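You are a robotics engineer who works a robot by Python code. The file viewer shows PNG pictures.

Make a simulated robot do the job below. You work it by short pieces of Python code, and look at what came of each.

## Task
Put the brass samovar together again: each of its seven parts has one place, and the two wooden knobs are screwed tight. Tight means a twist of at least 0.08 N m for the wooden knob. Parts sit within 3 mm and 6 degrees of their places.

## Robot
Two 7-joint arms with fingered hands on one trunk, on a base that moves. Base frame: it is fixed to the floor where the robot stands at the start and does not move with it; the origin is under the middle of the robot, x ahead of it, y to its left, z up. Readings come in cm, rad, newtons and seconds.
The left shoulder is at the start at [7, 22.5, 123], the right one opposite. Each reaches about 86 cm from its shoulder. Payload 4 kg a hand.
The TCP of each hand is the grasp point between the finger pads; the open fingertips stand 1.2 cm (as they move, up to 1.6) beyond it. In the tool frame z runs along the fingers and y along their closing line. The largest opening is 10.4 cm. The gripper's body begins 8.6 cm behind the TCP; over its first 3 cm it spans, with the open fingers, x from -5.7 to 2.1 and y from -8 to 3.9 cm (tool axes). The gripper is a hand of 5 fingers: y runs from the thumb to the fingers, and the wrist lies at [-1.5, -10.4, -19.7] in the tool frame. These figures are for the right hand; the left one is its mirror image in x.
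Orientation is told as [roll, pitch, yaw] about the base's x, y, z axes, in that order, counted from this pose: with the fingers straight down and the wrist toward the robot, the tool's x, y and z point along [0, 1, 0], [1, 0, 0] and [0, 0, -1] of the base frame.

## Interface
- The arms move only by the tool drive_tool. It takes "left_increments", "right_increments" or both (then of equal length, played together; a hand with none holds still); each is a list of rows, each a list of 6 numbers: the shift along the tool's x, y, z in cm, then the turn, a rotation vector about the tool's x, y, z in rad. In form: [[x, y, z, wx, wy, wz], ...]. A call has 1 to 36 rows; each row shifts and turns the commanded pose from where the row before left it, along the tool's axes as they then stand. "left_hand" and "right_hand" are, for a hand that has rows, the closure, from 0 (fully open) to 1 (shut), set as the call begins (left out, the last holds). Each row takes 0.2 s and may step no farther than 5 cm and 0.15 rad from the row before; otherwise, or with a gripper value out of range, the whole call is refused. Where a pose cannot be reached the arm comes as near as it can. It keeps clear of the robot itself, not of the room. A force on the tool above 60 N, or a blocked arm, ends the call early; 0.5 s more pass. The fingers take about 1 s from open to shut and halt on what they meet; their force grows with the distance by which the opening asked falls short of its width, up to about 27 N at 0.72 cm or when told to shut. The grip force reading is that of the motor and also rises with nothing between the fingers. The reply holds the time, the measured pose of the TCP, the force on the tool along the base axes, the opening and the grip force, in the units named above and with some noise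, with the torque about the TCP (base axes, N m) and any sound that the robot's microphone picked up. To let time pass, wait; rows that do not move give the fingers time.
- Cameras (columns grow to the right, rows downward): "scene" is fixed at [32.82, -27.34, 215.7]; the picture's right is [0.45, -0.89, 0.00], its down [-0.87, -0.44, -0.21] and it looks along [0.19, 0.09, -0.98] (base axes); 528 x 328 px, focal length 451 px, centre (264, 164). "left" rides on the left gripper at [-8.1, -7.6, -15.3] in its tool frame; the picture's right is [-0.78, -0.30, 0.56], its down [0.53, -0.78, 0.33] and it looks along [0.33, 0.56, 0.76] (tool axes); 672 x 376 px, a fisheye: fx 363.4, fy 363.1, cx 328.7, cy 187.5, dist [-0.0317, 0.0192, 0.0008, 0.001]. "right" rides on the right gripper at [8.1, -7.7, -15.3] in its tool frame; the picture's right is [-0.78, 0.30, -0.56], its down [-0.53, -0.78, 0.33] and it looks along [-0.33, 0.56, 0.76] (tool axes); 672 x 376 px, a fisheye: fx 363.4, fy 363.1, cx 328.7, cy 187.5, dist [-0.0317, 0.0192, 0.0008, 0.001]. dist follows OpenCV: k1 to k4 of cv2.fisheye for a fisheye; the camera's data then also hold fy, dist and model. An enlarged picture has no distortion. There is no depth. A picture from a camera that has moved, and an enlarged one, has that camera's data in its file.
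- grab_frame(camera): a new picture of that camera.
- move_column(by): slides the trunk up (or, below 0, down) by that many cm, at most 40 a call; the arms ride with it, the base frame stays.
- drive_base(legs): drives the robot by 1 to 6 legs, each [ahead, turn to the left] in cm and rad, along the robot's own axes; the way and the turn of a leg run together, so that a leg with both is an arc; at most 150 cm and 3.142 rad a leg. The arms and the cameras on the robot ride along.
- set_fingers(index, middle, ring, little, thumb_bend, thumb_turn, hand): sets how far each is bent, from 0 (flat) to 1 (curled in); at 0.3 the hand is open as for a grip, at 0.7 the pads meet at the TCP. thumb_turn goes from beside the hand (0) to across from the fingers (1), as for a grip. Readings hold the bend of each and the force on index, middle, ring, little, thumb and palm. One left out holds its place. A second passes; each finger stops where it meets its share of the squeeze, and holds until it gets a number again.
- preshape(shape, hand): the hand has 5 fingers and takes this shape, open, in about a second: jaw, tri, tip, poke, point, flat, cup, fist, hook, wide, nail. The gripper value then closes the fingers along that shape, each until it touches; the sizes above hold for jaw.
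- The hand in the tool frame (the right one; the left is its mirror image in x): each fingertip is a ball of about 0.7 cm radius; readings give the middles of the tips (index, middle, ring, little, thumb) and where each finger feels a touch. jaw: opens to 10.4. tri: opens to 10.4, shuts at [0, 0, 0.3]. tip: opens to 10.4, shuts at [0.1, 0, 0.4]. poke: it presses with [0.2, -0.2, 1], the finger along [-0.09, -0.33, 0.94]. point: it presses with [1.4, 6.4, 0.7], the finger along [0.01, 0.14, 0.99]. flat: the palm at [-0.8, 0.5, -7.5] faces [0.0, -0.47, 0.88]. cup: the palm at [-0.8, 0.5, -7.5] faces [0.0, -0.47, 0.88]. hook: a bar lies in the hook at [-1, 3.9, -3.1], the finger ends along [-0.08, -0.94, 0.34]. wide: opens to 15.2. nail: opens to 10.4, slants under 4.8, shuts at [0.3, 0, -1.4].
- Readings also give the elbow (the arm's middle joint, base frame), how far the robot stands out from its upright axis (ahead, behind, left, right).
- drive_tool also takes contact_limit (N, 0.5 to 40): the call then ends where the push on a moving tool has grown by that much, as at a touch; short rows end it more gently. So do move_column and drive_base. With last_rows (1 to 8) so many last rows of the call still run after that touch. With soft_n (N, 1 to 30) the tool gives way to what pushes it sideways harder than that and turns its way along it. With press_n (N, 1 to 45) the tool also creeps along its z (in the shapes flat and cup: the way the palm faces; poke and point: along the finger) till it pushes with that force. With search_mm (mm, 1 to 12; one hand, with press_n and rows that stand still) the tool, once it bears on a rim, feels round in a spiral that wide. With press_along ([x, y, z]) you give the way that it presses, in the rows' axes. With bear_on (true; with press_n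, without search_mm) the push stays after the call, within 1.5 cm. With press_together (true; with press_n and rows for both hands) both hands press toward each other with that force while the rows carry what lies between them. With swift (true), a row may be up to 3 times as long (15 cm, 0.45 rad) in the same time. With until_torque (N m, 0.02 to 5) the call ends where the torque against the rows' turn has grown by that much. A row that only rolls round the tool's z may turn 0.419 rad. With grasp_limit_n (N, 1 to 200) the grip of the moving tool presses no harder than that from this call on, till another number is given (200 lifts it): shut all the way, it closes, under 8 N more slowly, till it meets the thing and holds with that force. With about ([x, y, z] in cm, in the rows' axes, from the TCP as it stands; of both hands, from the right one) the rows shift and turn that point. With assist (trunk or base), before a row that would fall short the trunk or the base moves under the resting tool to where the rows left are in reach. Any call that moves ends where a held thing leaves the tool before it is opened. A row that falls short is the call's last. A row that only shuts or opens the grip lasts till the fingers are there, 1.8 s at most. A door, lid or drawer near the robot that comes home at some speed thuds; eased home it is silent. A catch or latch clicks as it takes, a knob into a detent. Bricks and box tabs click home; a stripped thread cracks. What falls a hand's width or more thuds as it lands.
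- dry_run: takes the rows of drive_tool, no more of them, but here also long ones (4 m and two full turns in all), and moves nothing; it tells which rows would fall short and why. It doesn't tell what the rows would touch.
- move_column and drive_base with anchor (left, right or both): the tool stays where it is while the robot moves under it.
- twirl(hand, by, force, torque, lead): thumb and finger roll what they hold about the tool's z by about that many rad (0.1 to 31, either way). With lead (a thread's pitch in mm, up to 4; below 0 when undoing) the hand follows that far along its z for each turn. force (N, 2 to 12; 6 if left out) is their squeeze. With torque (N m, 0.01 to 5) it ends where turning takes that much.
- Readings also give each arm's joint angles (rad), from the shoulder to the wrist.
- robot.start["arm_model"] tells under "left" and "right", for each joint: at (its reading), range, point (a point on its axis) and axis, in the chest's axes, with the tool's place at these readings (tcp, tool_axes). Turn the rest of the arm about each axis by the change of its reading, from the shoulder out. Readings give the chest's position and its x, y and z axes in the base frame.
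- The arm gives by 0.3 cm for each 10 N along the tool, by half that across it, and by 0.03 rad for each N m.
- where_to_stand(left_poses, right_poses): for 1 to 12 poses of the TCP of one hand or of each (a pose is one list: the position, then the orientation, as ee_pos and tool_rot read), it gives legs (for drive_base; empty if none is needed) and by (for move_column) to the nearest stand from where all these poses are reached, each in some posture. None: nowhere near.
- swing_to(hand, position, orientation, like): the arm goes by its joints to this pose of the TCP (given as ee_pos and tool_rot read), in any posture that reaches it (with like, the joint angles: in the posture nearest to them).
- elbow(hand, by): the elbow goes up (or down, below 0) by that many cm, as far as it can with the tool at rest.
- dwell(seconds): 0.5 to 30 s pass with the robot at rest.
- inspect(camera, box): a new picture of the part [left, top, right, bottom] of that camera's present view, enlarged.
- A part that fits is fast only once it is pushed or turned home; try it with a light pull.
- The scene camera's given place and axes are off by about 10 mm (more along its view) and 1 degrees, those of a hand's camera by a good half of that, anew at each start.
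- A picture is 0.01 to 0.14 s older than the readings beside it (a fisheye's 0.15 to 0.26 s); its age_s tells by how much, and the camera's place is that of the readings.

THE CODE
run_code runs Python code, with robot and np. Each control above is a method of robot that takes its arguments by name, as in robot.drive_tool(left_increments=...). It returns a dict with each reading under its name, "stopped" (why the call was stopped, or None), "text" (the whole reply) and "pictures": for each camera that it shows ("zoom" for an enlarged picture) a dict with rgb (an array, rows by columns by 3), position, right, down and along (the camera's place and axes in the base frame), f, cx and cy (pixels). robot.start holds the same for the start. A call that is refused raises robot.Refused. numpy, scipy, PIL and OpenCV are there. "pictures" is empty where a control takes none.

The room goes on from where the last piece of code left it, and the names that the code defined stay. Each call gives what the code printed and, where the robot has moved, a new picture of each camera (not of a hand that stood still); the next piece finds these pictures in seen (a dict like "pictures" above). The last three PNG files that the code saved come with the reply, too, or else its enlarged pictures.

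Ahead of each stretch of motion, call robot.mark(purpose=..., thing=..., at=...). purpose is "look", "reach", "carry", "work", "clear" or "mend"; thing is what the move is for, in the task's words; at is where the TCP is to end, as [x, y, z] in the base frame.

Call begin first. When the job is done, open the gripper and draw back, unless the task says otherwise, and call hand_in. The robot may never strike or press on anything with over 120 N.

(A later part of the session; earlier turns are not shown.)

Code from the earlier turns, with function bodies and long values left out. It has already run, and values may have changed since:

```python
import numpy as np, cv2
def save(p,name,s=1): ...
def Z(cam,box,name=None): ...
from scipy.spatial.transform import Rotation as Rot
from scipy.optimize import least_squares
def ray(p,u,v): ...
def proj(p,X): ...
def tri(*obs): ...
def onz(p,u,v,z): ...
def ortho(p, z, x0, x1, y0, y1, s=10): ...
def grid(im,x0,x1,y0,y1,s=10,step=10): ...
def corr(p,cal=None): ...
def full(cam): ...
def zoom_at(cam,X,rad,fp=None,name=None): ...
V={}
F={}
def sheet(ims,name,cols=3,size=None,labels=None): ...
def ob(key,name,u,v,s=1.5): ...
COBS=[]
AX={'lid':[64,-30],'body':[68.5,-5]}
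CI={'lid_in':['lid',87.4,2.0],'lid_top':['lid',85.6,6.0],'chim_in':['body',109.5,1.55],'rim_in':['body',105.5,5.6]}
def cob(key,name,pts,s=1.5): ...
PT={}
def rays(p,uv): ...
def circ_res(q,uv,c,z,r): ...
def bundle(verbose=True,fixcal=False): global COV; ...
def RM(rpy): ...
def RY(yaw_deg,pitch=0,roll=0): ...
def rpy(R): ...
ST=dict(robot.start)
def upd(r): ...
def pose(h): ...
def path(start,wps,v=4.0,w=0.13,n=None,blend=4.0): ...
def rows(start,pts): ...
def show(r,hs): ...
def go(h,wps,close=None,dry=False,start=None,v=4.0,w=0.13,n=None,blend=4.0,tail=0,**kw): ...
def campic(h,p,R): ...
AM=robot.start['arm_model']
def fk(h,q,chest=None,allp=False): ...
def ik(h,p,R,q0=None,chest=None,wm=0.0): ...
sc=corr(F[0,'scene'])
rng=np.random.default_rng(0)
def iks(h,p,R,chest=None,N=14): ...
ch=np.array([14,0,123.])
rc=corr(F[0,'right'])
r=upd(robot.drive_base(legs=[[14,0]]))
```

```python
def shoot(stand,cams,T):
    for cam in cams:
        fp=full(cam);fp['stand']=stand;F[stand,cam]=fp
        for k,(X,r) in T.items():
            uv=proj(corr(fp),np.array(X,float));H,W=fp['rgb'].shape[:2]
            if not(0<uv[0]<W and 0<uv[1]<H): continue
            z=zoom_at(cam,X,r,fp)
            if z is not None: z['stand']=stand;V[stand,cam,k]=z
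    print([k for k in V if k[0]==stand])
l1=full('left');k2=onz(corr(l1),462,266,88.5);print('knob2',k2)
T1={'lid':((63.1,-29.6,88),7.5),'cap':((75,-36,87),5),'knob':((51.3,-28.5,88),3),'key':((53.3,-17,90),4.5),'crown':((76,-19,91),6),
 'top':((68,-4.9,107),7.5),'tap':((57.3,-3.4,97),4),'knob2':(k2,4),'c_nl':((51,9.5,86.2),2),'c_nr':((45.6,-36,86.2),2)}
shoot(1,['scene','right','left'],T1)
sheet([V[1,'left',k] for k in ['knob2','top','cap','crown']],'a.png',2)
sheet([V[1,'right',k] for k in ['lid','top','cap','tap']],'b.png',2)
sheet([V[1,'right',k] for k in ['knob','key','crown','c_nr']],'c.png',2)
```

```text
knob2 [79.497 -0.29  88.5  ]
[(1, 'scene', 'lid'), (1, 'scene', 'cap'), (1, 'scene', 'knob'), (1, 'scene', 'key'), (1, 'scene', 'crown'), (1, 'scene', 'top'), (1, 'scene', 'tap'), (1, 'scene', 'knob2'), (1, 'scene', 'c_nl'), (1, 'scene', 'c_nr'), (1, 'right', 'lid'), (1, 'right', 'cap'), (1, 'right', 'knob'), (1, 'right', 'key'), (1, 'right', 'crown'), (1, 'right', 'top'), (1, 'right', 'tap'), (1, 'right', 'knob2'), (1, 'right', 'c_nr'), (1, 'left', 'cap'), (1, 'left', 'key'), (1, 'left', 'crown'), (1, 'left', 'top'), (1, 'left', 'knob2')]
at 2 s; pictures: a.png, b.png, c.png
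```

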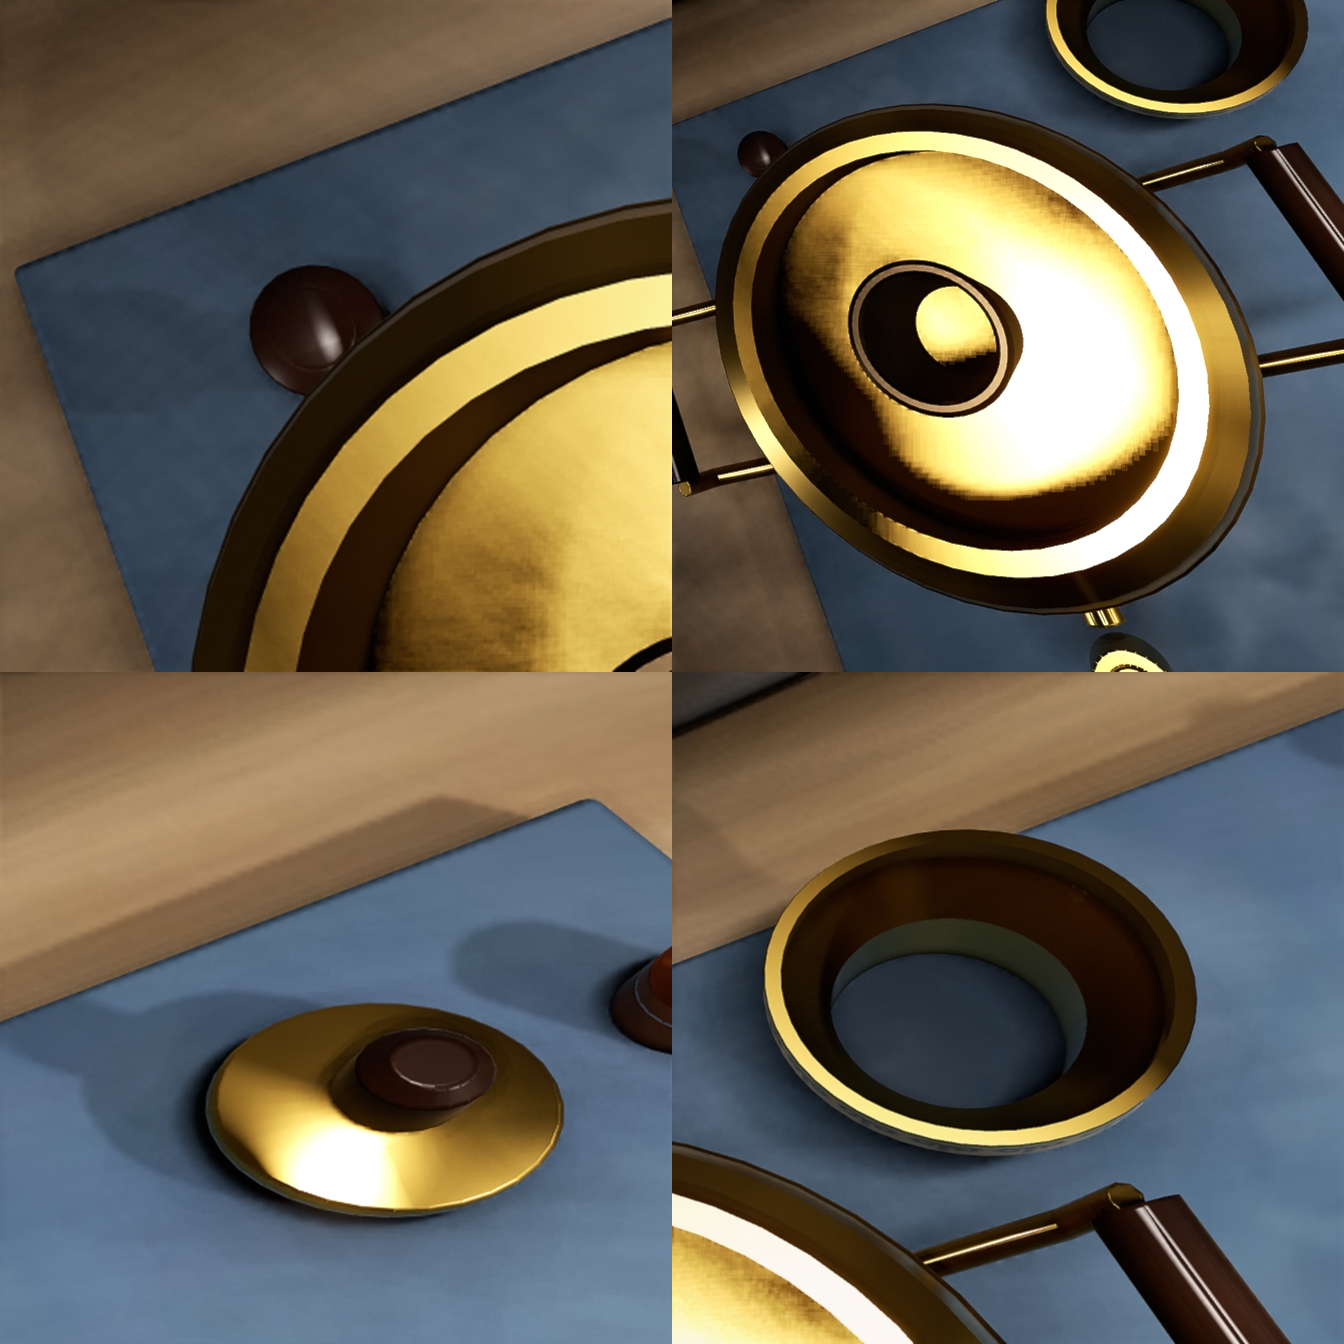

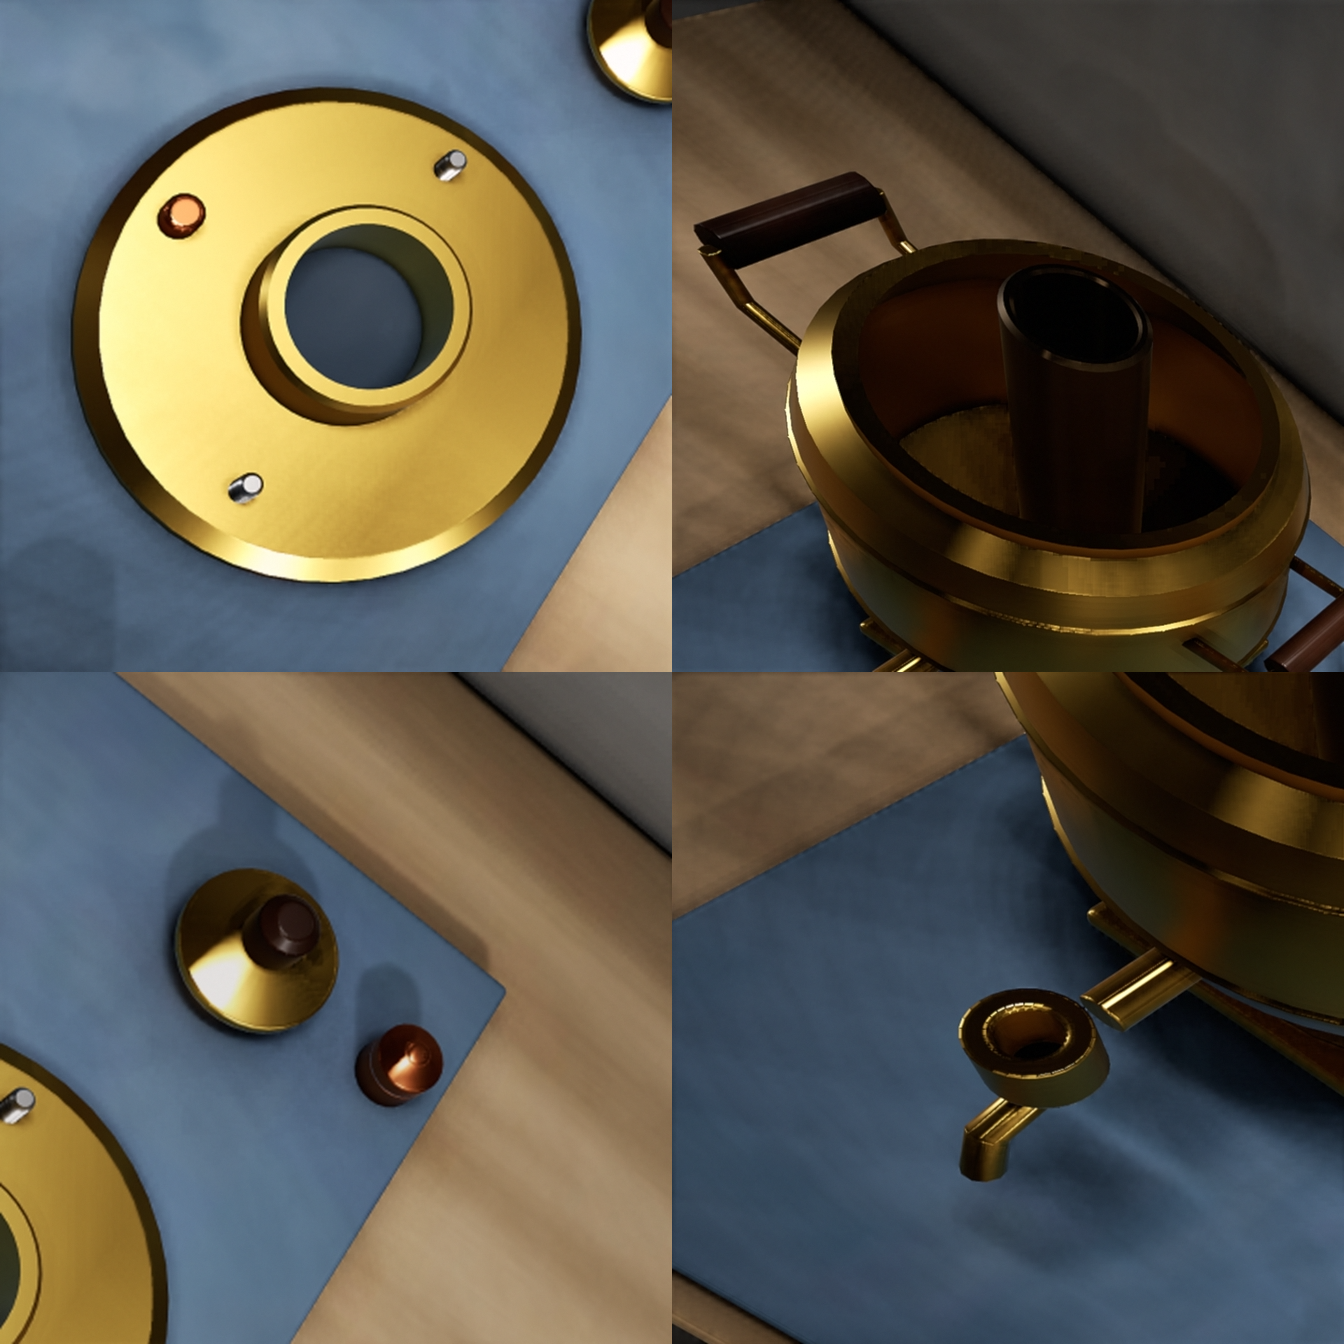

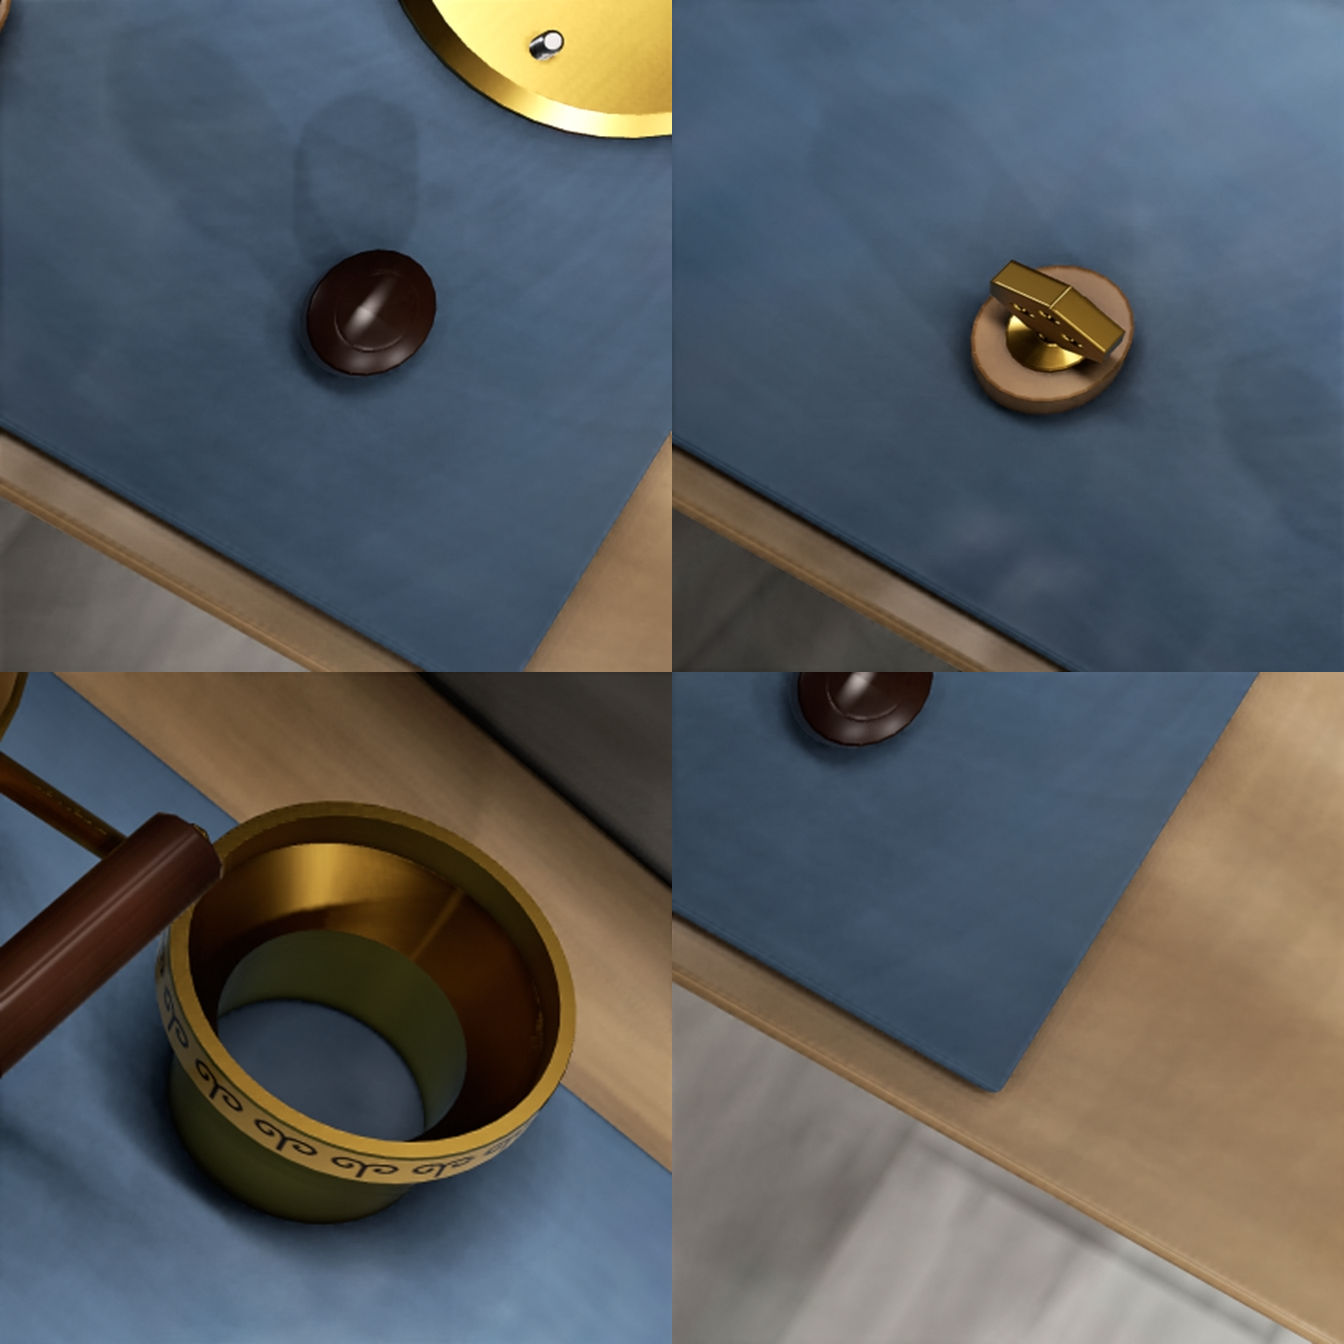

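```python
from scipy.ndimage import map_coordinates, gaussian_filter
ob((1,'right','lid'),'studF',457.5,159,1);ob((1,'right','lid'),'studN',252.5,484,1);ob((1,'right','lid'),'vent',185.5,210.5,1)
ob((1,'right','cap'),'c_fr',505,989-672,2);ob((1,'right','cap'),'captop',295,918-672,1.5);ob((1,'right','cap'),'vctop',418,1054-672,1.5)
ob((1,'left','cap'),'c_fr',594,796-672,3);ob((1,'left','cap'),'captop',432,1062-672,1.5)
ob((1,'left','knob2'),'c_fl',15,270,2)
cob((1,'right','lid'),'lid_in',[(285,305),(366,223),(455,305),(372,389)],2)
cob((1,'left','top'),'chim_in',np.array([(860,326),(920,272),(1000,352),(940,404)])-[672,0],2)
cob((1,'left','top'),'rim_in',np.array([(751,310),(920,151),(1178,400),(1010,549)])-[672,0],2)
bundle(0)
def cpts(c,z,r,a): return np.stack([c[0]+r*np.cos(a),c[1]+r*np.sin(a),np.full(len(a),z)],1)
def snap(p,c,z,r,w=4,N=72,minmag=6,arc=None):
    q=corr(p);a=np.linspace(0,2*np.pi,N,endpoint=False) if arc is None else np.radians(np.linspace(*arc,N))
    P=proj(q,cpts(c,z,r,a));t=proj(q,cpts(c,z,r,a+.01))-P;t/=np.linalg.norm(t,axis=1)[:,None];n=np.stack([t[:,1],-t[:,0]],1)
    im=gaussian_filter(np.sqrt(p['rgb'].astype(float))*16,(0.7,0.7,0));H,W=im.shape[:2]
    s=np.arange(-w-1,w+1.01,0.25);out=[]
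    for k in range(N):
        if not(w+3<P[k,0]<W-w-3 and w+3<P[k,1]<H-w-3): continue
        pr=0
        for o in (-2,0,2):
            uv=P[k]+s[:,None]*n[k]+o*t[k]-0.5
            pr=pr+np.stack([map_coordinates(im[...,j],[uv[:,1],uv[:,0]],order=1) for j in range(3)],1)/3
        g=np.linalg.norm(pr[8:]-pr[:-8],axis=1);i=g.argmax()
        if g[i]<minmag or i in(0,len(g)-1): continue
        lo,hi=max(0,i-4),min(len(g),i+5);ww=np.maximum(g[lo:hi]-0.6*g[i],0)
        out.append(P[k]+n[k]*(s[4:-4][lo:hi]@ww/ww.sum()))
    return np.array(out)
def draw(p,circs=(),pts=(),uvs=(),s=1):
    im=p['rgb'].copy()
    if s!=1: im=cv2.resize(im,None,fx=s,fy=s,interpolation=cv2.INTER_CUBIC)
    q=corr(p)
    for c,z,r in circs:
        P=proj(q,cpts(c,z,r,np.linspace(0,2*np.pi,90)))*s-0.5
        for u,v in P:
            if 0<=u<im.shape[1]-1 and 0<=v<im.shape[0]-1: im[int(round(v)),int(round(u))]=(0,255,0)
    for X in pts:
        u,v=proj(q,np.array(X,float))*s-0.5
        if abs(u)<5000 and abs(v)<5000: cv2.drawMarker(im,(int(round(u)),int(round(v))),(255,0,255),cv2.MARKER_CROSS,9,1)
    for u,v in uvs: cv2.circle(im,(int(round(u*s-.5)),int(round(v*s-.5))),1,(255,0,0),-1)
    return im
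def C(n): return AX[CI[n][0]],CI[n][1],CI[n][2]
def resnap(key,n,w=4,s=1.5,N=36,**kw):
    p=V[key];uv=snap(p,*C(n),w=w,N=N,**kw)
    COBS[:]=[o for o in COBS if not(o[0] is p and o[1]==n)]
    if len(uv)>=4: COBS.append((p,n,uv,s))
    return uv
for key in [(0,'scene','lid'),(0,'right','lid'),(0,'left','lid'),(1,'right','lid')]: resnap(key,'lid_in')
for key in [(0,'scene','top'),(0,'left','top'),(1,'left','top'),(0,'right','top'),(1,'right','top')]:
    resnap(key,'chim_in',w=3,s=2);resnap(key,'rim_in',w=4,s=2)
CI['lid_top']=['lid',CI['lid_in'][1]-1.75,5.95]
bundle(2)
sheet([draw(V[k],[C('lid_in'),C('lid_top'),C('chim_in'),C('rim_in')]) for k in [(1,'right','lid'),(0,'right','lid'),(1,'right','top'),(0,'left','top')]],'a.png',2)
```

```text
cost 70.62337084135685 n 574
scene [-0.005 -0.006 -0.033 -0.46   0.289 -0.185] +- [0.003 0.003 0.003 0.357 0.355 0.361]
left [-0.012  0.009 -0.002 -0.078 -0.134 -0.134] +- [0.002 0.002 0.002 0.274 0.275 0.284]
right [-0.001 -0.006 -0.006 -0.042  0.004  0.211] +- [0.002 0.002 0.002 0.277 0.273 0.283]
c_fl [83.621  5.505 86.235] +- [0.322 0.319 0.344]
c_fr [ 78.165 -39.755  86.223] +- [0.313 0.314 0.341]
c_nl [50.468  9.527 86.22 ] +- [0.297 0.312 0.343]
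captop [ 74.628 -32.974  89.554] +- [0.302 0.302 0.329]
studF [ 67.747 -29.615  88.078] +- [0.297 0.297 0.329]
studN [ 58.001 -29.143  88.098] +- [0.289 0.294 0.329]
vctop [ 74.118 -37.677  88.046] +- [0.309 0.309 0.346]
vent [ 63.114 -24.481  87.81 ] +- [0.293 0.294 0.332]
body [67.666 -4.685] +- [0.285 0.285]
lid [ 62.877 -29.383] +- [0.291 0.294]
chim_in [110.457   1.698] +- [0.296 0.007]
lid_in [88.993  2.087] +- [0.324 0.007]
rim_in [106.623   5.674] +- [0.3   0.015]
('scene', 0, 'c_fr', array([ 0.1, -0.3]))
('right', 0, 'c_fr', array([ 0.6, -1.3]))
('left', 0, 'c_fr', array([0.3, 0.5]))
('scene', 0, 'c_nl', array([0.7, 0.3]))
('right', 0, 'c_nl', array([-0.3, -1.1]))
('left', 0, 'c_nl', array([0. , 0.2]))
('scene', 0, 'c_fl', array([ 0.2, -0.2]))
('left', 0, 'c_fl', array([1.5, 1.8]))
('scene', 0, 'studF', array([0.1, 0. ]))
('right', 0, 'studF', array([-0. , -0.6]))
('left', 0, 'studF', array([ 0.3, -0.2]))
('scene', 0, 'studN', array([-0.1,  0.3]))
('right', 0, 'studN', array([0.5, 0.4]))
('left', 0, 'studN', array([-0.4,  1.1]))
('scene', 0, 'vent', array([ 0.2, -0.4]))
('right', 0, 'vent', array([ 0.6, -0.4]))
('left', 0, 'vent', array([-0.3,  1.3]))
('scene', 0, 'captop', array([-0.7, -0.5]))
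('right', 0, 'captop', array([ 2.8, -0.3]))
('left', 0, 'captop', array([-1.5,  1.6]))
('scene', 0, 'vctop', array([0.6, 1.4]))
('right', 0, 'vctop', array([0.6, 0.4]))
('left', 0, 'vctop', array([ 0. , -0.8]))
('right', 1, 'studF', array([-0.2,  0.3]))
('right', 1, 'studN', array([ 0.3, -0.5]))
('right', 1, 'vent', array([0.1, 0.6]))
('right', 1, 'c_fr', array([0.3, 0.6]))
('right', 1, 'captop', array([-0.9,  1.8]))
('right', 1, 'vctop', array([-1.5, -0.9]))
('left', 1, 'c_fr', array([0.1, 1. ]))
('left', 1, 'captop', array([ 0.3, -0.9]))
('left', 1, 'c_fl', array([-1. , -1.2]))
('scene', 0, 'lid_in', 36, 0.08)
('right', 0, 'lid_in', 32, 0.25)
('left', 0, 'lid_in', 36, 0.18)
('right', 1, 'lid_in', 36, 0.09)
('scene', 0, 'chim_in', 27, 1.11)
('scene', 0, 'rim_in', 35, 0.85)
('left', 0, 'chim_in', 35, 0.66)
('left', 0, 'rim_in', 36, 0.81)
('left', 1, 'chim_in', 32, 0.49)
('left', 1, 'rim_in', 36, 0.62)
('right', 0, 'chim_in', 23, 1.58)
('right', 0, 'rim_in', 36, 1.19)
('right', 1, 'chim_in', 29, 1.88)
('right', 1, 'rim_in', 36, 1.75)
at 2 s; pictures: a.png
```

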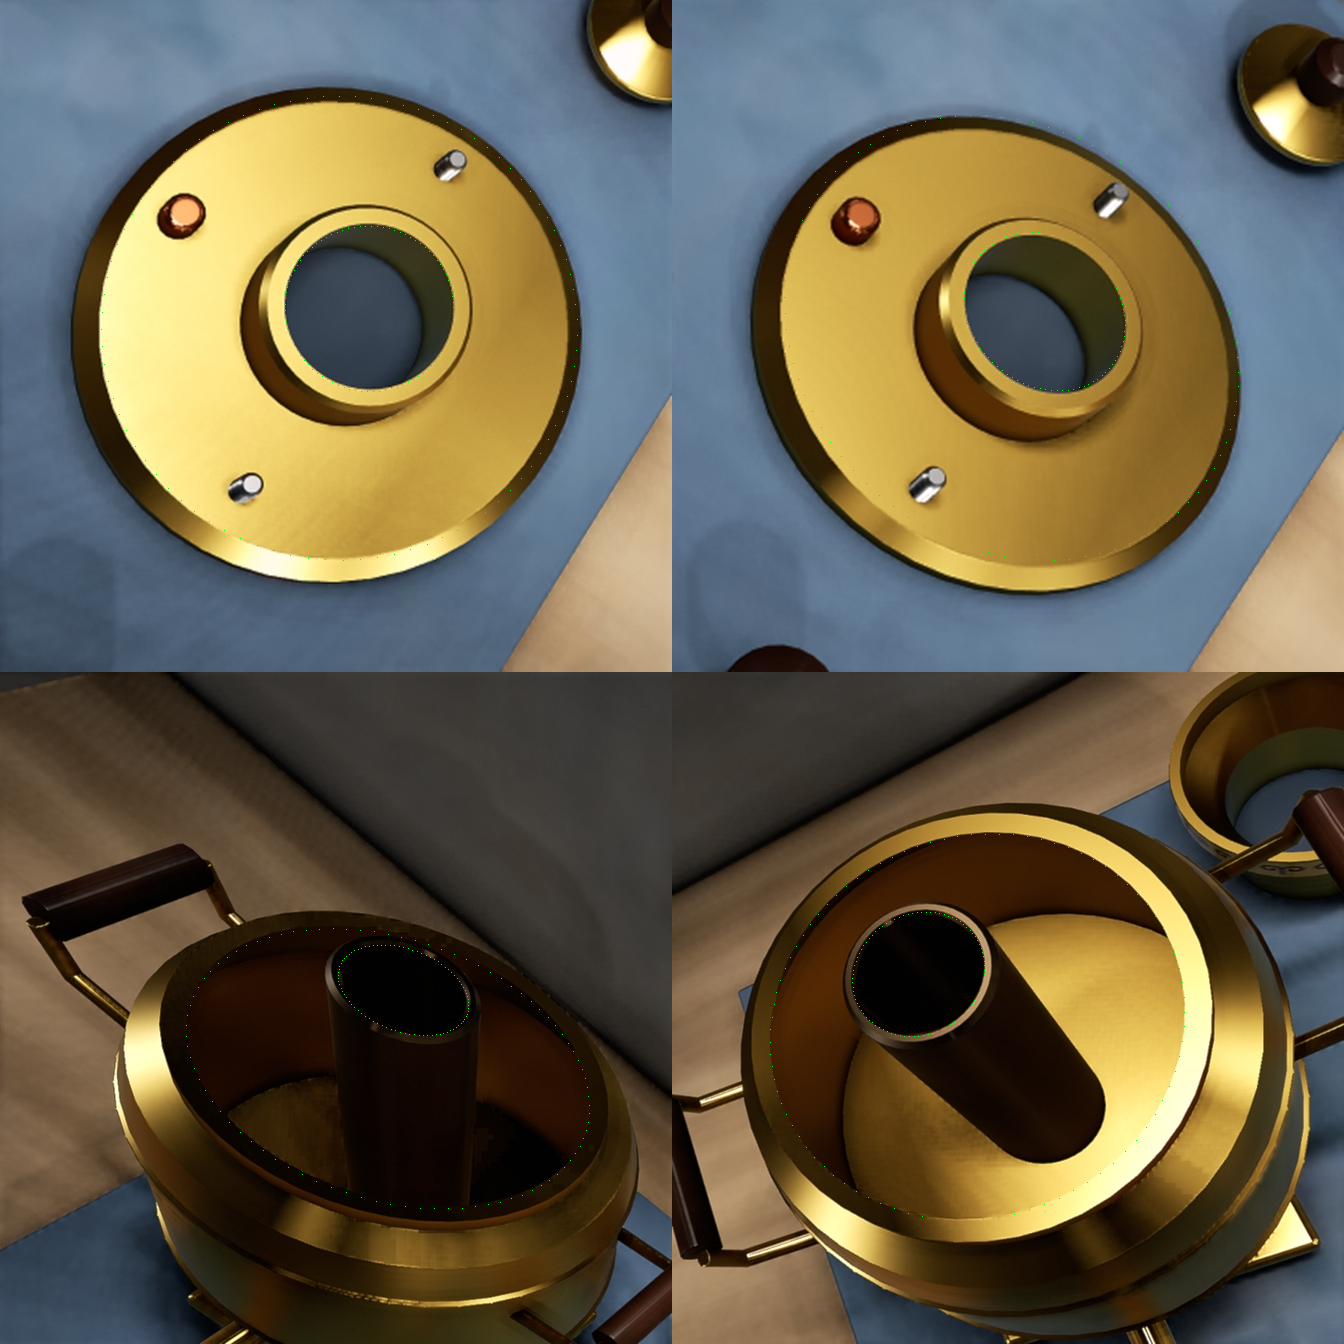

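```python
def fitc(obs,init,fix=(),w=3,snapit=True,label=''):
    x=np.array(init,float);free=[i for i in range(4) if i not in fix]
    def solve(obs):
        qs=[(corr(V[k] if isinstance(k,tuple) else k),np.array(uv,float)) for k,uv in obs if len(uv)]
        def f(y):
            xx=x.copy();xx[free]=y
            return np.concatenate([circ_res(q,uv,xx[:2],xx[2],xx[3]) for q,uv in qs])
        r=least_squares(f,x[free],loss='soft_l1');x[free]=r.x;return np.sqrt((r.fun**2).mean()),len(r.fun)
    e=solve(obs) if any(len(uv) for k,uv in obs) else None
    if snapit:
        for _ in range(2): e=solve([(k,snap(V[k] if isinstance(k,tuple) else k,x[:2],x[2],x[3],w=w)) for k,_ in obs])
    print(label,x,'rms %.2f n %d'%e);return x
L=AX['lid']
a=np.array
fitc([((1,'right','lid'),[(99,330),(335,102),(568,335),(335,558)]),((0,'right','lid'),a([(779,990),(970,801),(1229,1060),(1030,1238)])-672),((0,'left','lid'),[])],[*L,87.2,6],label='lid plate top')
fitc([((1,'right','lid'),[(72,335),(330,582),(130,490)]),((0,'right','lid'),a([(752,1000),(1030,1263)])-672)],[*L,86.9,6.4],fix=(0,1),snapit=False,label='lid edge')
fitc([((1,'right','lid'),[(241,325),(340,425),(270,395)]),((0,'right','lid'),a([(915,1000),(1030,1112),(950,1075)])-672)],[*L,87.0,2.7],fix=(0,1),snapit=False,label='collar foot')
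fitc([((1,'right','lid'),[(258,305),(365,205),(472,305),(372,414)])],[*L,88.8,2.7],fix=(0,1),snapit=False,label='collar outer top')
fitc([((1,'right','lid'),[(345,247),(422,325),(395,268)]),((0,'right','lid'),a([(1000,947),(1086,1030),(1055,970)])-672)],[*L,86.2,2.087],fix=(0,1,3),snapit=False,label='bore foot')
cr=fitc([((1,'right','crown'),a([(189,940),(345,814),(560,1015),(400,1141)])-[0,672]),((1,'left','crown'),a([(779,985),(970,841),(1181,1000),(995,1130)])-672),((0,'right','crown'),[]),((0,'left','crown'),[]),((0,'scene','crown'),[])],[76,-19,92.5,3.8],label='crown top inner')
fitc([((1,'right','crown'),a([(168,930),(345,801),(576,1015),(400,1159)])-[0,672]),((1,'left','crown'),a([(765,985),(970,829),(1197,1000),(995,1144)])-672)],[*cr[:3],4.1],fix=(0,1),label='crown top outer')
fitc([((1,'right','crown'),a([(330,843),(215,885),(470,885),(545,1020)])-[0,672])],[*cr[:2],91.5,3.8],fix=(0,1),snapit=False,label='crown band foot inner')
fitc([((1,'right','crown'),a([(320,929),(225,985),(466,1060),(420,962)])-[0,672]),((1,'left','crown'),a([(950,918),(1087,1020),(860,944)])-672)],[*cr[:2],89,2.8],fix=(0,1),snapit=False,label='crown neck inner')
fitc([((1,'right','crown'),a([(290,998),(426,1115),(385,1035)])-[0,672]),((1,'left','crown'),a([(940,952),(1067,1050),(831,1005)])-672)],[*cr[:2],86.2,2.8],fix=(0,1),snapit=False,label='crown foot inner')
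fitc([((1,'right','crown'),a([(168,1090),(325,1223),(220,1185)])-[0,672])],[*cr[:2],86.2,3.0],fix=(0,1,2),snapit=False,label='crown foot outer')
cp=fitc([((1,'right','cap'),a([(178,945),(255,868),(339,955),(262,1030)])-[0,672]),((1,'left','cap'),a([(210,1105),(375,1003),(563,1112),(390,1211)])-[0,672]),((0,'right','cap'),[]),((0,'scene','cap'),[])],[74.6,-33,87,2.1],label='cap rim')
fitc([((1,'left','cap'),a([(355,1066),(425,1028),(496,1072),(428,1110)])-[0,672])],[*PT['captop'][:2],89.3,.8],fix=(0,1),snapit=False,label='cap knob top')
fitc([((1,'left','cap'),a([(331,1088),(400,1131),(355,1118)])-[0,672])],[*PT['captop'][:2],88,.8],fix=(0,1),snapit=False,label='cap knob foot')
tp=fitc([((1,'right','tap'),a([(958,1030),(1020,989),(1098,1040),(1040,1081)])-672),((0,'left','tap'),[]),((0,'right','tap'),[]),((0,'scene','tap'),[])],[57,-3.3,97.5,1.4],snapit=False,fix=(2,),label='tap top')
sheet([V[0,'left','tap'],V[0,'right','tap'],V[0,'right','knob'],V[0,'left','knob']],'a.png',2)
sheet([V[0,'right','key'],V[0,'left','key'],V[1,'left','key'],V[0,'right','cap']],'b.png',2)
sheet([cv2.resize(V[k]['rgb'],None,fx=1.5,fy=1.5,interpolation=cv2.INTER_CUBIC) for k in [(1,'scene','knob'),(0,'scene','knob'),(0,'scene','key'),(0,'scene','tap')]],'c.png',2)
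```

```text
lid plate top [ 62.961 -29.437  86.744   5.924] rms 1.29 n 197
lid edge [ 62.877 -29.383  86.152   6.328] rms 1.28 n 5
collar foot [ 62.877 -29.383  87.064   2.636] rms 1.31 n 6
collar outer top [ 62.877 -29.383  88.774   2.654] rms 1.39 n 4
bore foot [ 62.877 -29.383  86.445   2.087] rms 2.16 n 6
crown top inner [ 75.655 -18.664  93.223   3.893] rms 1.07 n 295
crown top outer [ 75.655 -18.664  93.199   4.257] rms 1.25 n 122
crown band foot inner [ 75.655 -18.664  92.513   3.773] rms 3.47 n 4
crown neck inner [ 75.655 -18.664  90.296   2.678] rms 1.35 n 7
crown foot inner [ 75.655 -18.664  86.709   2.731] rms 1.26 n 6
crown foot outer [ 75.655 -18.664  86.2     2.9  ] rms 2.08 n 3
cap rim [ 74.605 -32.964  87.452   2.126] rms 1.33 n 233
cap knob top [ 74.628 -32.974  89.224   0.817] rms 2.34 n 4
cap knob foot [ 74.628 -32.974  88.054   0.767] rms 1.71 n 3
tap top [56.334 -3.377 97.5    1.243] rms 0.11 n 4
at 2 s; pictures: a.png, b.png, c.png
```

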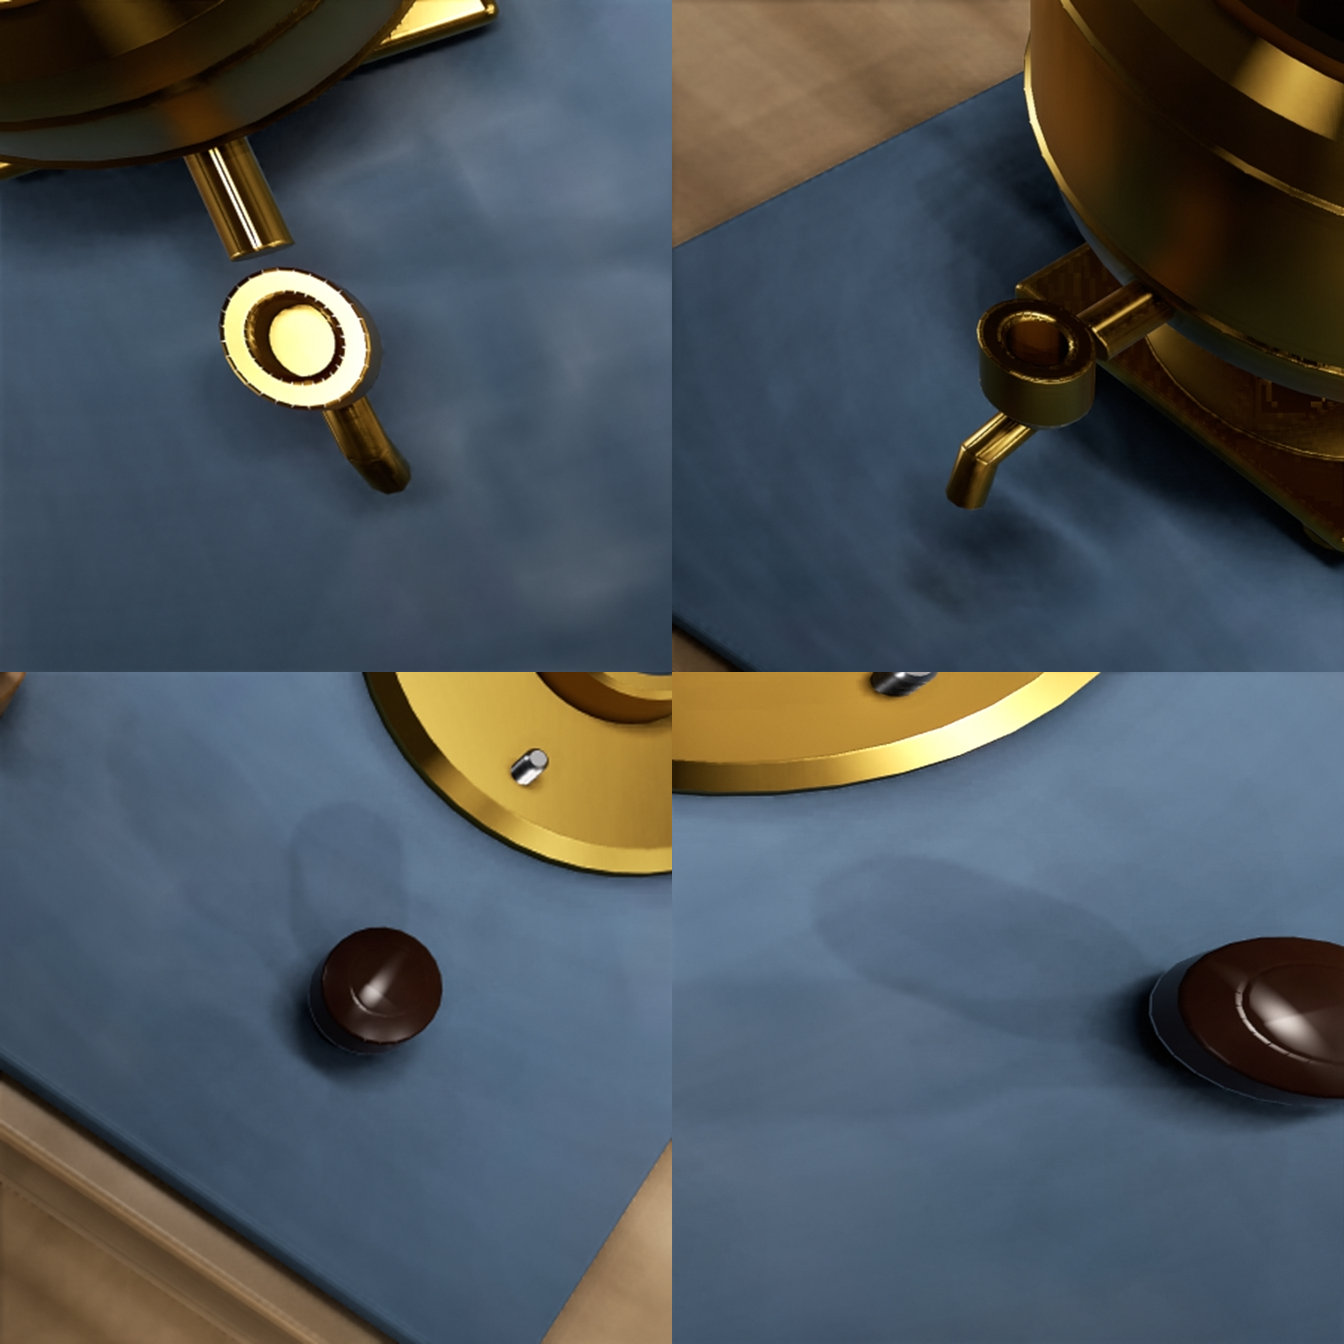

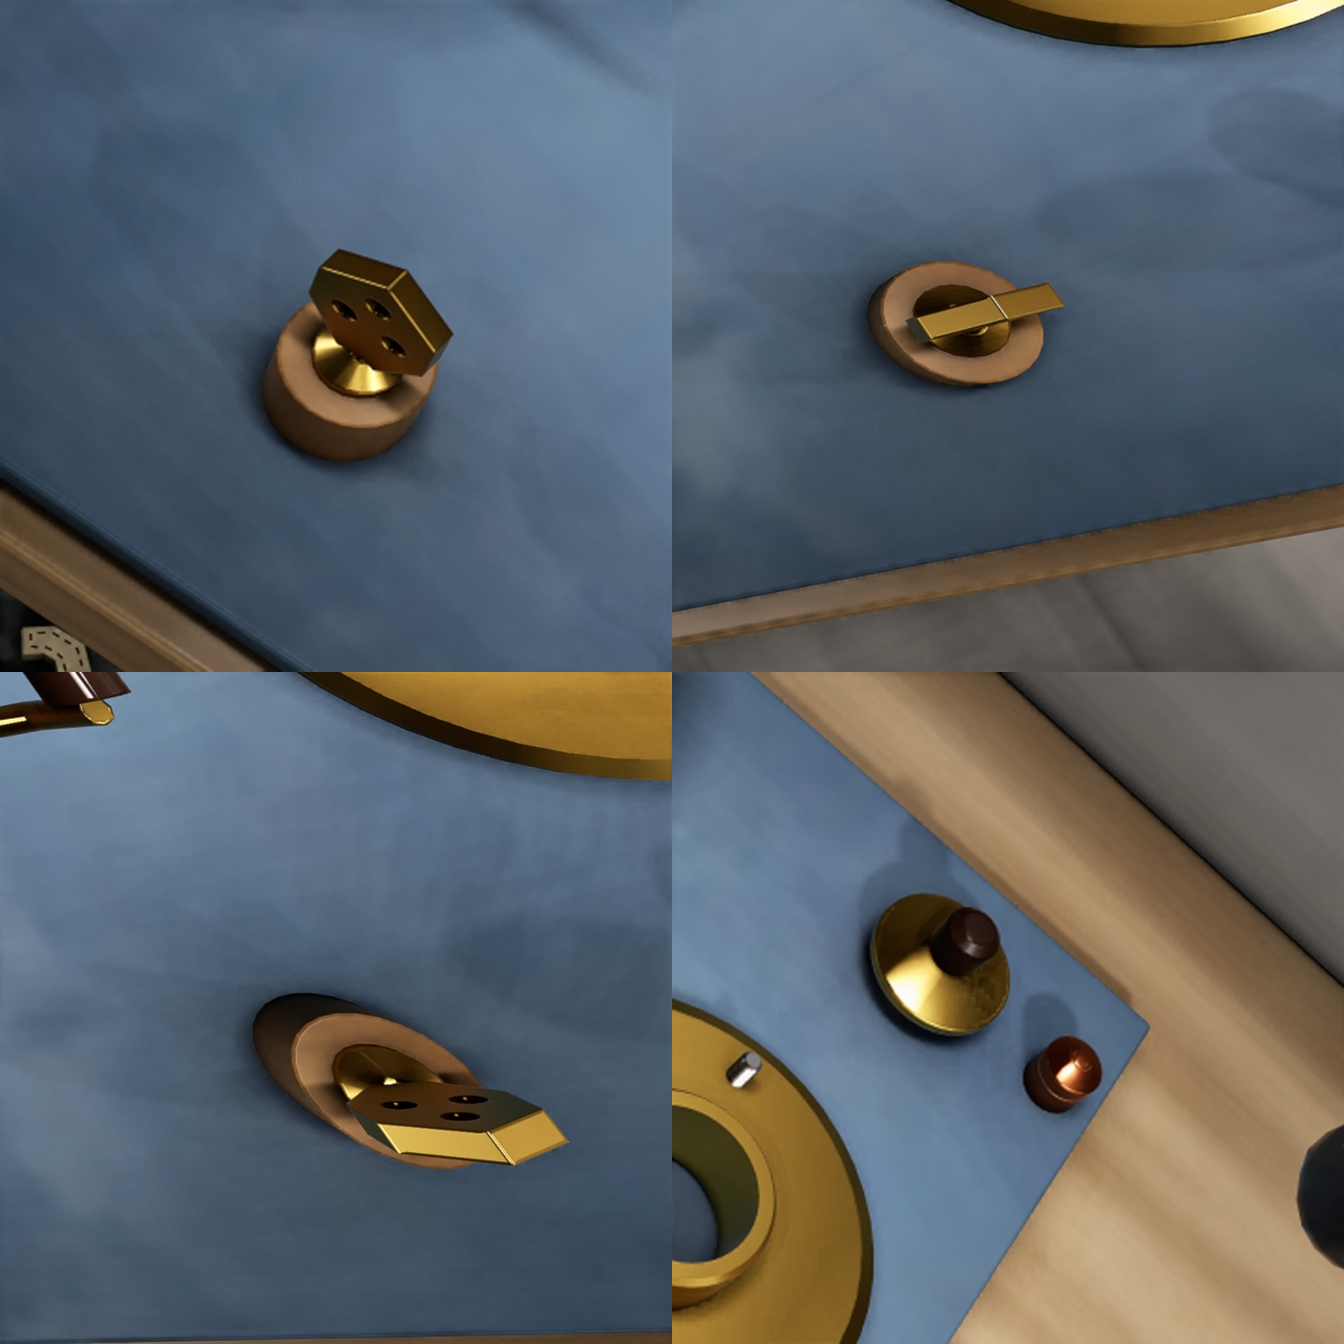

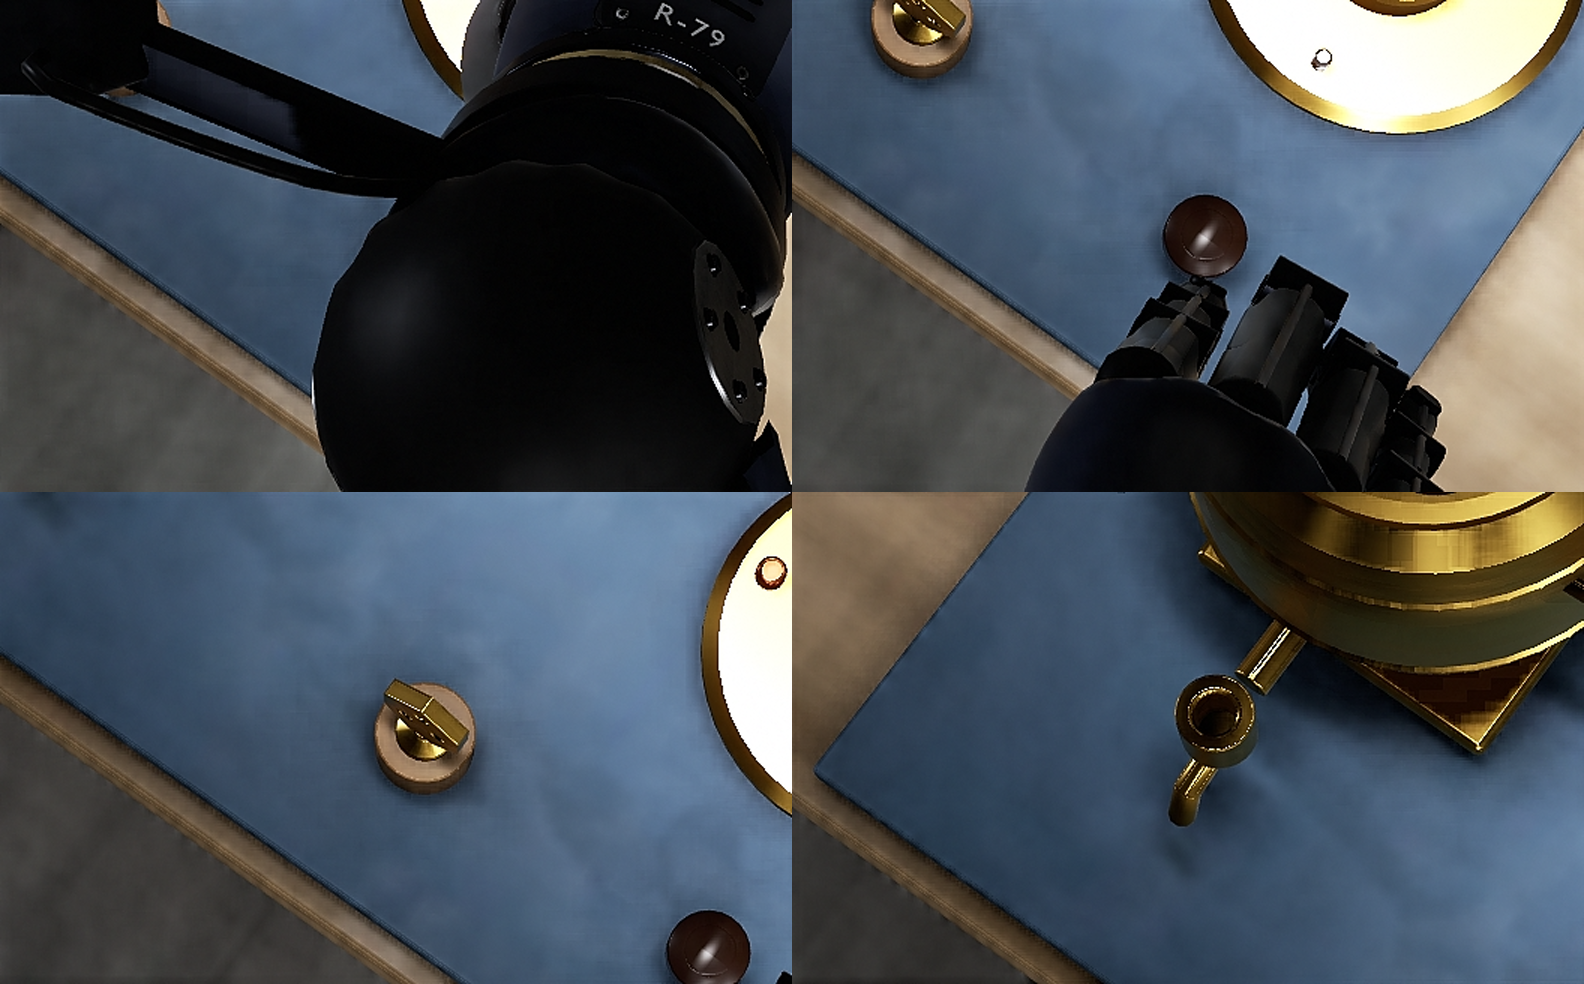

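```python
def T(*obs,label=''):
    X,e=tri(*[(corr(V[k] if isinstance(k,tuple) else k),u,v) for k,u,v in obs]);print(label,X,e);return X
tp=fitc([((1,'right','tap'),a([(958,1030),(1020,989),(1098,1040),(1040,1081)])-672),((0,'left','tap'),[(219,325),(275,267),(371,350),(310,409)]),((0,'right','tap'),a([(977,335),(1030,298),(1093,348),(1045,384)])-[672,0]),((0,'scene','tap'),(a([(1175,712),(1215,674),(1255,712),(1215,752)])-[792,492])/1.5)],[57,-3.3,97.5,1.4],snapit=False,label='tap top')
fitc([((0,'left','tap'),[(244,331),(285,291),(346,347),(303,385)])],[*tp[:3],.8],fix=(2,),snapit=False,label='tap hole')
fitc([((0,'left','tap'),[(269,338),(298,305),(336,347),(308,377)])],[*tp[:2],94,.6],fix=(0,1),snapit=False,label='tap hole floor')
fitc([((0,'right','tap'),a([(981,385),(1045,427),(1090,405)])-[672,0])],[*tp[:2],94,1.3],fix=(0,1),snapit=False,label='tap foot')
k1=T(((0,'right','knob'),385,978-672),((1,'right','knob'),372,311),((0,'scene','knob'),(1208-792)/1.5,232/1.5),((0,'left','knob'),1316-672,1007-672),label='knob apex')
kk=fitc([((0,'right','knob'),a([(321,985),(382,927),(442,985),(382,1043)])-[0,672]),((1,'right','knob'),[(307,318),(378,250),(436,305),(365,376)]),((0,'left','knob'),a([(1177,995),(1285,937),(1300,1097)])-672)],[*k1[:2],88.5,1.35],snapit=False,label='knob max upper')
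fitc([((0,'right','knob'),a([(309,1000),(360,1054),(325,1036)])-[0,672]),((0,'left','knob'),a([(1150,1010),(1280,1104),(1200,1072)])-672)],[*kk[:2],88,1.35],fix=(0,1),snapit=False,label='knob max lower')
ka=T(((0,'right','key'),406,269),((0,'left','key'),989-672,294),((1,'right','key'),1071-672,286),((1,'left','key'),492,1131-672),label='key apex far')
kb=T(((0,'right','key'),389,291),((0,'left','key'),1007-672,320),((1,'right','key'),1051-672,308),((1,'left','key'),514,1165-672),label='key apex near')
kc=T(((0,'right','key'),338,249),((0,'left','key'),917-672,317),((1,'right','key'),1012-672,260),((1,'left','key'),376,1123-672),label='key left far')
kd=T(((0,'right','key'),454,335),((0,'left','key'),1048-672,283),((1,'right','key'),1127-672,335),((1,'left','key'),541,1108-672),label='key right far')
print('key dir',np.degrees(np.arctan2(*(kc-kd)[[1,0]])),np.linalg.norm(kc-kd),'centre',(ka+kb)/2)
kh=fitc([((0,'right','key'),[(275,355),(350,428),(438,370)]),((0,'left','key'),a([(883,305),(945,263),(1044,340),(985,384)])-[672,0]),((1,'right','key'),a([(973,345),(1075,265),(1134,320),(1035,402)])-[672,0])],[53,-17,88.5,1.9],snapit=False,label='holder top')
fitc([((0,'right','key'),[(313,350),(360,397),(330,385),(398,380)])],[*kh[:2],89,1.0],fix=(0,1),snapit=False,label='key collar')
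B=AX['body']
fitc([((1,'left','top'),a([(716,310),(890,104),(1265,410),(1060,613)])-[672,0])],[*B,102,8],fix=(0,1),snapit=False,label='body max')
fitc([((1,'left','top'),a([(732,310),(920,131),(1210,400),(1010,577)])-[672,0])],[*B,106.6,6.3],fix=(0,1),label='rim outer')
fitc([((1,'left','top'),a([(848,322),(915,259),(1014,355),(945,417)])-[672,0])],[*B,110.3,2],fix=(0,1),snapit=False,label='chimney outer')
fitc([((1,'right','top'),a([(945,597),(1130,634),(1230,620)])-[672,0]),((0,'right','top'),[(180,440),(300,497),(435,519)])],[*B,102,8],fix=(0,1),snapit=False,label='upper bead')
fitc([((0,'right','top'),[(170,590),(300,634),(400,643),(20,400)])],[*B,96,8],fix=(0,1),snapit=False,label='lower bead')
T(((1,'right','top'),708-672,240),((0,'scene','top'),190/2,197/2),((0,'left','top'),22,580),label='left handle near')
T(((1,'right','top'),872-672,190),((0,'scene','top'),315/2,45/2),label='left handle far')
T(((0,'right','top'),572,585),((1,'right','top'),1280-672,668),((0,'scene','top'),845/2,648/2),label='right handle near')
T(((1,'right','crown'),192,845-672),((0,'scene','top'),968/2,492/2),((1,'left','crown'),1140-672,1212-672),label='right handle far')
print('knob2',onz(corr(V[1,'left','knob2']),319,331,kk[2]))
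print('clock',tri((corr(F[0,'scene']),414,81),(corr(F[1,'right']),450,75)),tri((corr(F[0,'scene']),308,12),(corr(F[1,'left']),421,34)),tri((corr(F[0,'scene']),389,66),(corr(F[1,'right']),451,14)))
for u,v in [(206,1),(455,166),(381,285)]: print('table',onz(corr(F[0,'scene']),u,v,85.9))
```

```text
tap top [56.384 -3.298 97.131  1.226] rms 1.94 n 16
tap hole [56.401 -3.341 97.131  0.813] rms 0.63 n 4
tap hole floor [56.384 -3.298 95.832  0.582] rms 2.42 n 4
tap foot [56.384 -3.298 94.984  1.187] rms 0.11 n 3
knob apex [ 51.011 -28.511  89.139] [0.039 0.112 0.042 0.104]
knob max upper [ 50.959 -28.536  88.793   1.325] rms 1.30 n 11
knob max lower [ 50.959 -28.536  87.888   1.323] rms 2.15 n 6
key apex far [ 53.13  -17.285  93.431] [0.07  0.08  0.059 0.078]
key apex near [ 52.526 -17.222  93.359] [0.082 0.048 0.077 0.055]
key left far [ 53.266 -15.877  92.215] [0.069 0.043 0.073 0.039]
key right far [ 52.935 -18.72   92.103] [0.032 0.043 0.012 0.04 ]
key dir 83.36744245371055 2.8643079777301006 centre [ 52.828 -17.253  93.395]
holder top [ 52.818 -17.271  88.587   1.629] rms 1.77 n 11
key collar [ 52.818 -17.271  88.663   0.933] rms 0.57 n 4
body max [ 67.666  -4.685 102.71    7.983] rms 0.54 n 4
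rim outer [ 67.666  -4.685 106.381   6.339] rms 0.91 n 72
chimney outer [ 67.666  -4.685 110.263   2.02 ] rms 0.29 n 4
upper bead [ 67.666  -4.685 103.171   7.666] rms 4.02 n 6
lower bead [67.666 -4.685 96.587  7.751] rms 2.21 n 4
left handle near [ 66.269   6.287 104.236] [0.007 0.048 0.052]
left handle far [ 71.686   5.569 104.012] [0.064 0.064]
right handle near [ 64.044 -14.794 103.406] [0.139 0.176 0.134]
right handle far [ 68.929 -15.596 104.222] [0.075 0.051 0.1  ]
knob2 [78.842 -0.113 88.793]
clock (array([ 79.965, -37.34 , 125.558]), array([0.087, 0.087])) (array([ 83.659,  -9.96 , 124.895]), array([0.098, 0.098])) (array([ 77.124, -30.886, 131.882]), array([0.046, 0.046]))
table [93.457 27.705 85.9  ]
table [ 82.687 -63.585  85.9  ]
table [ 41.63  -59.347  85.9  ]
at 2 s; pictures: none, as the robot has not moved
```

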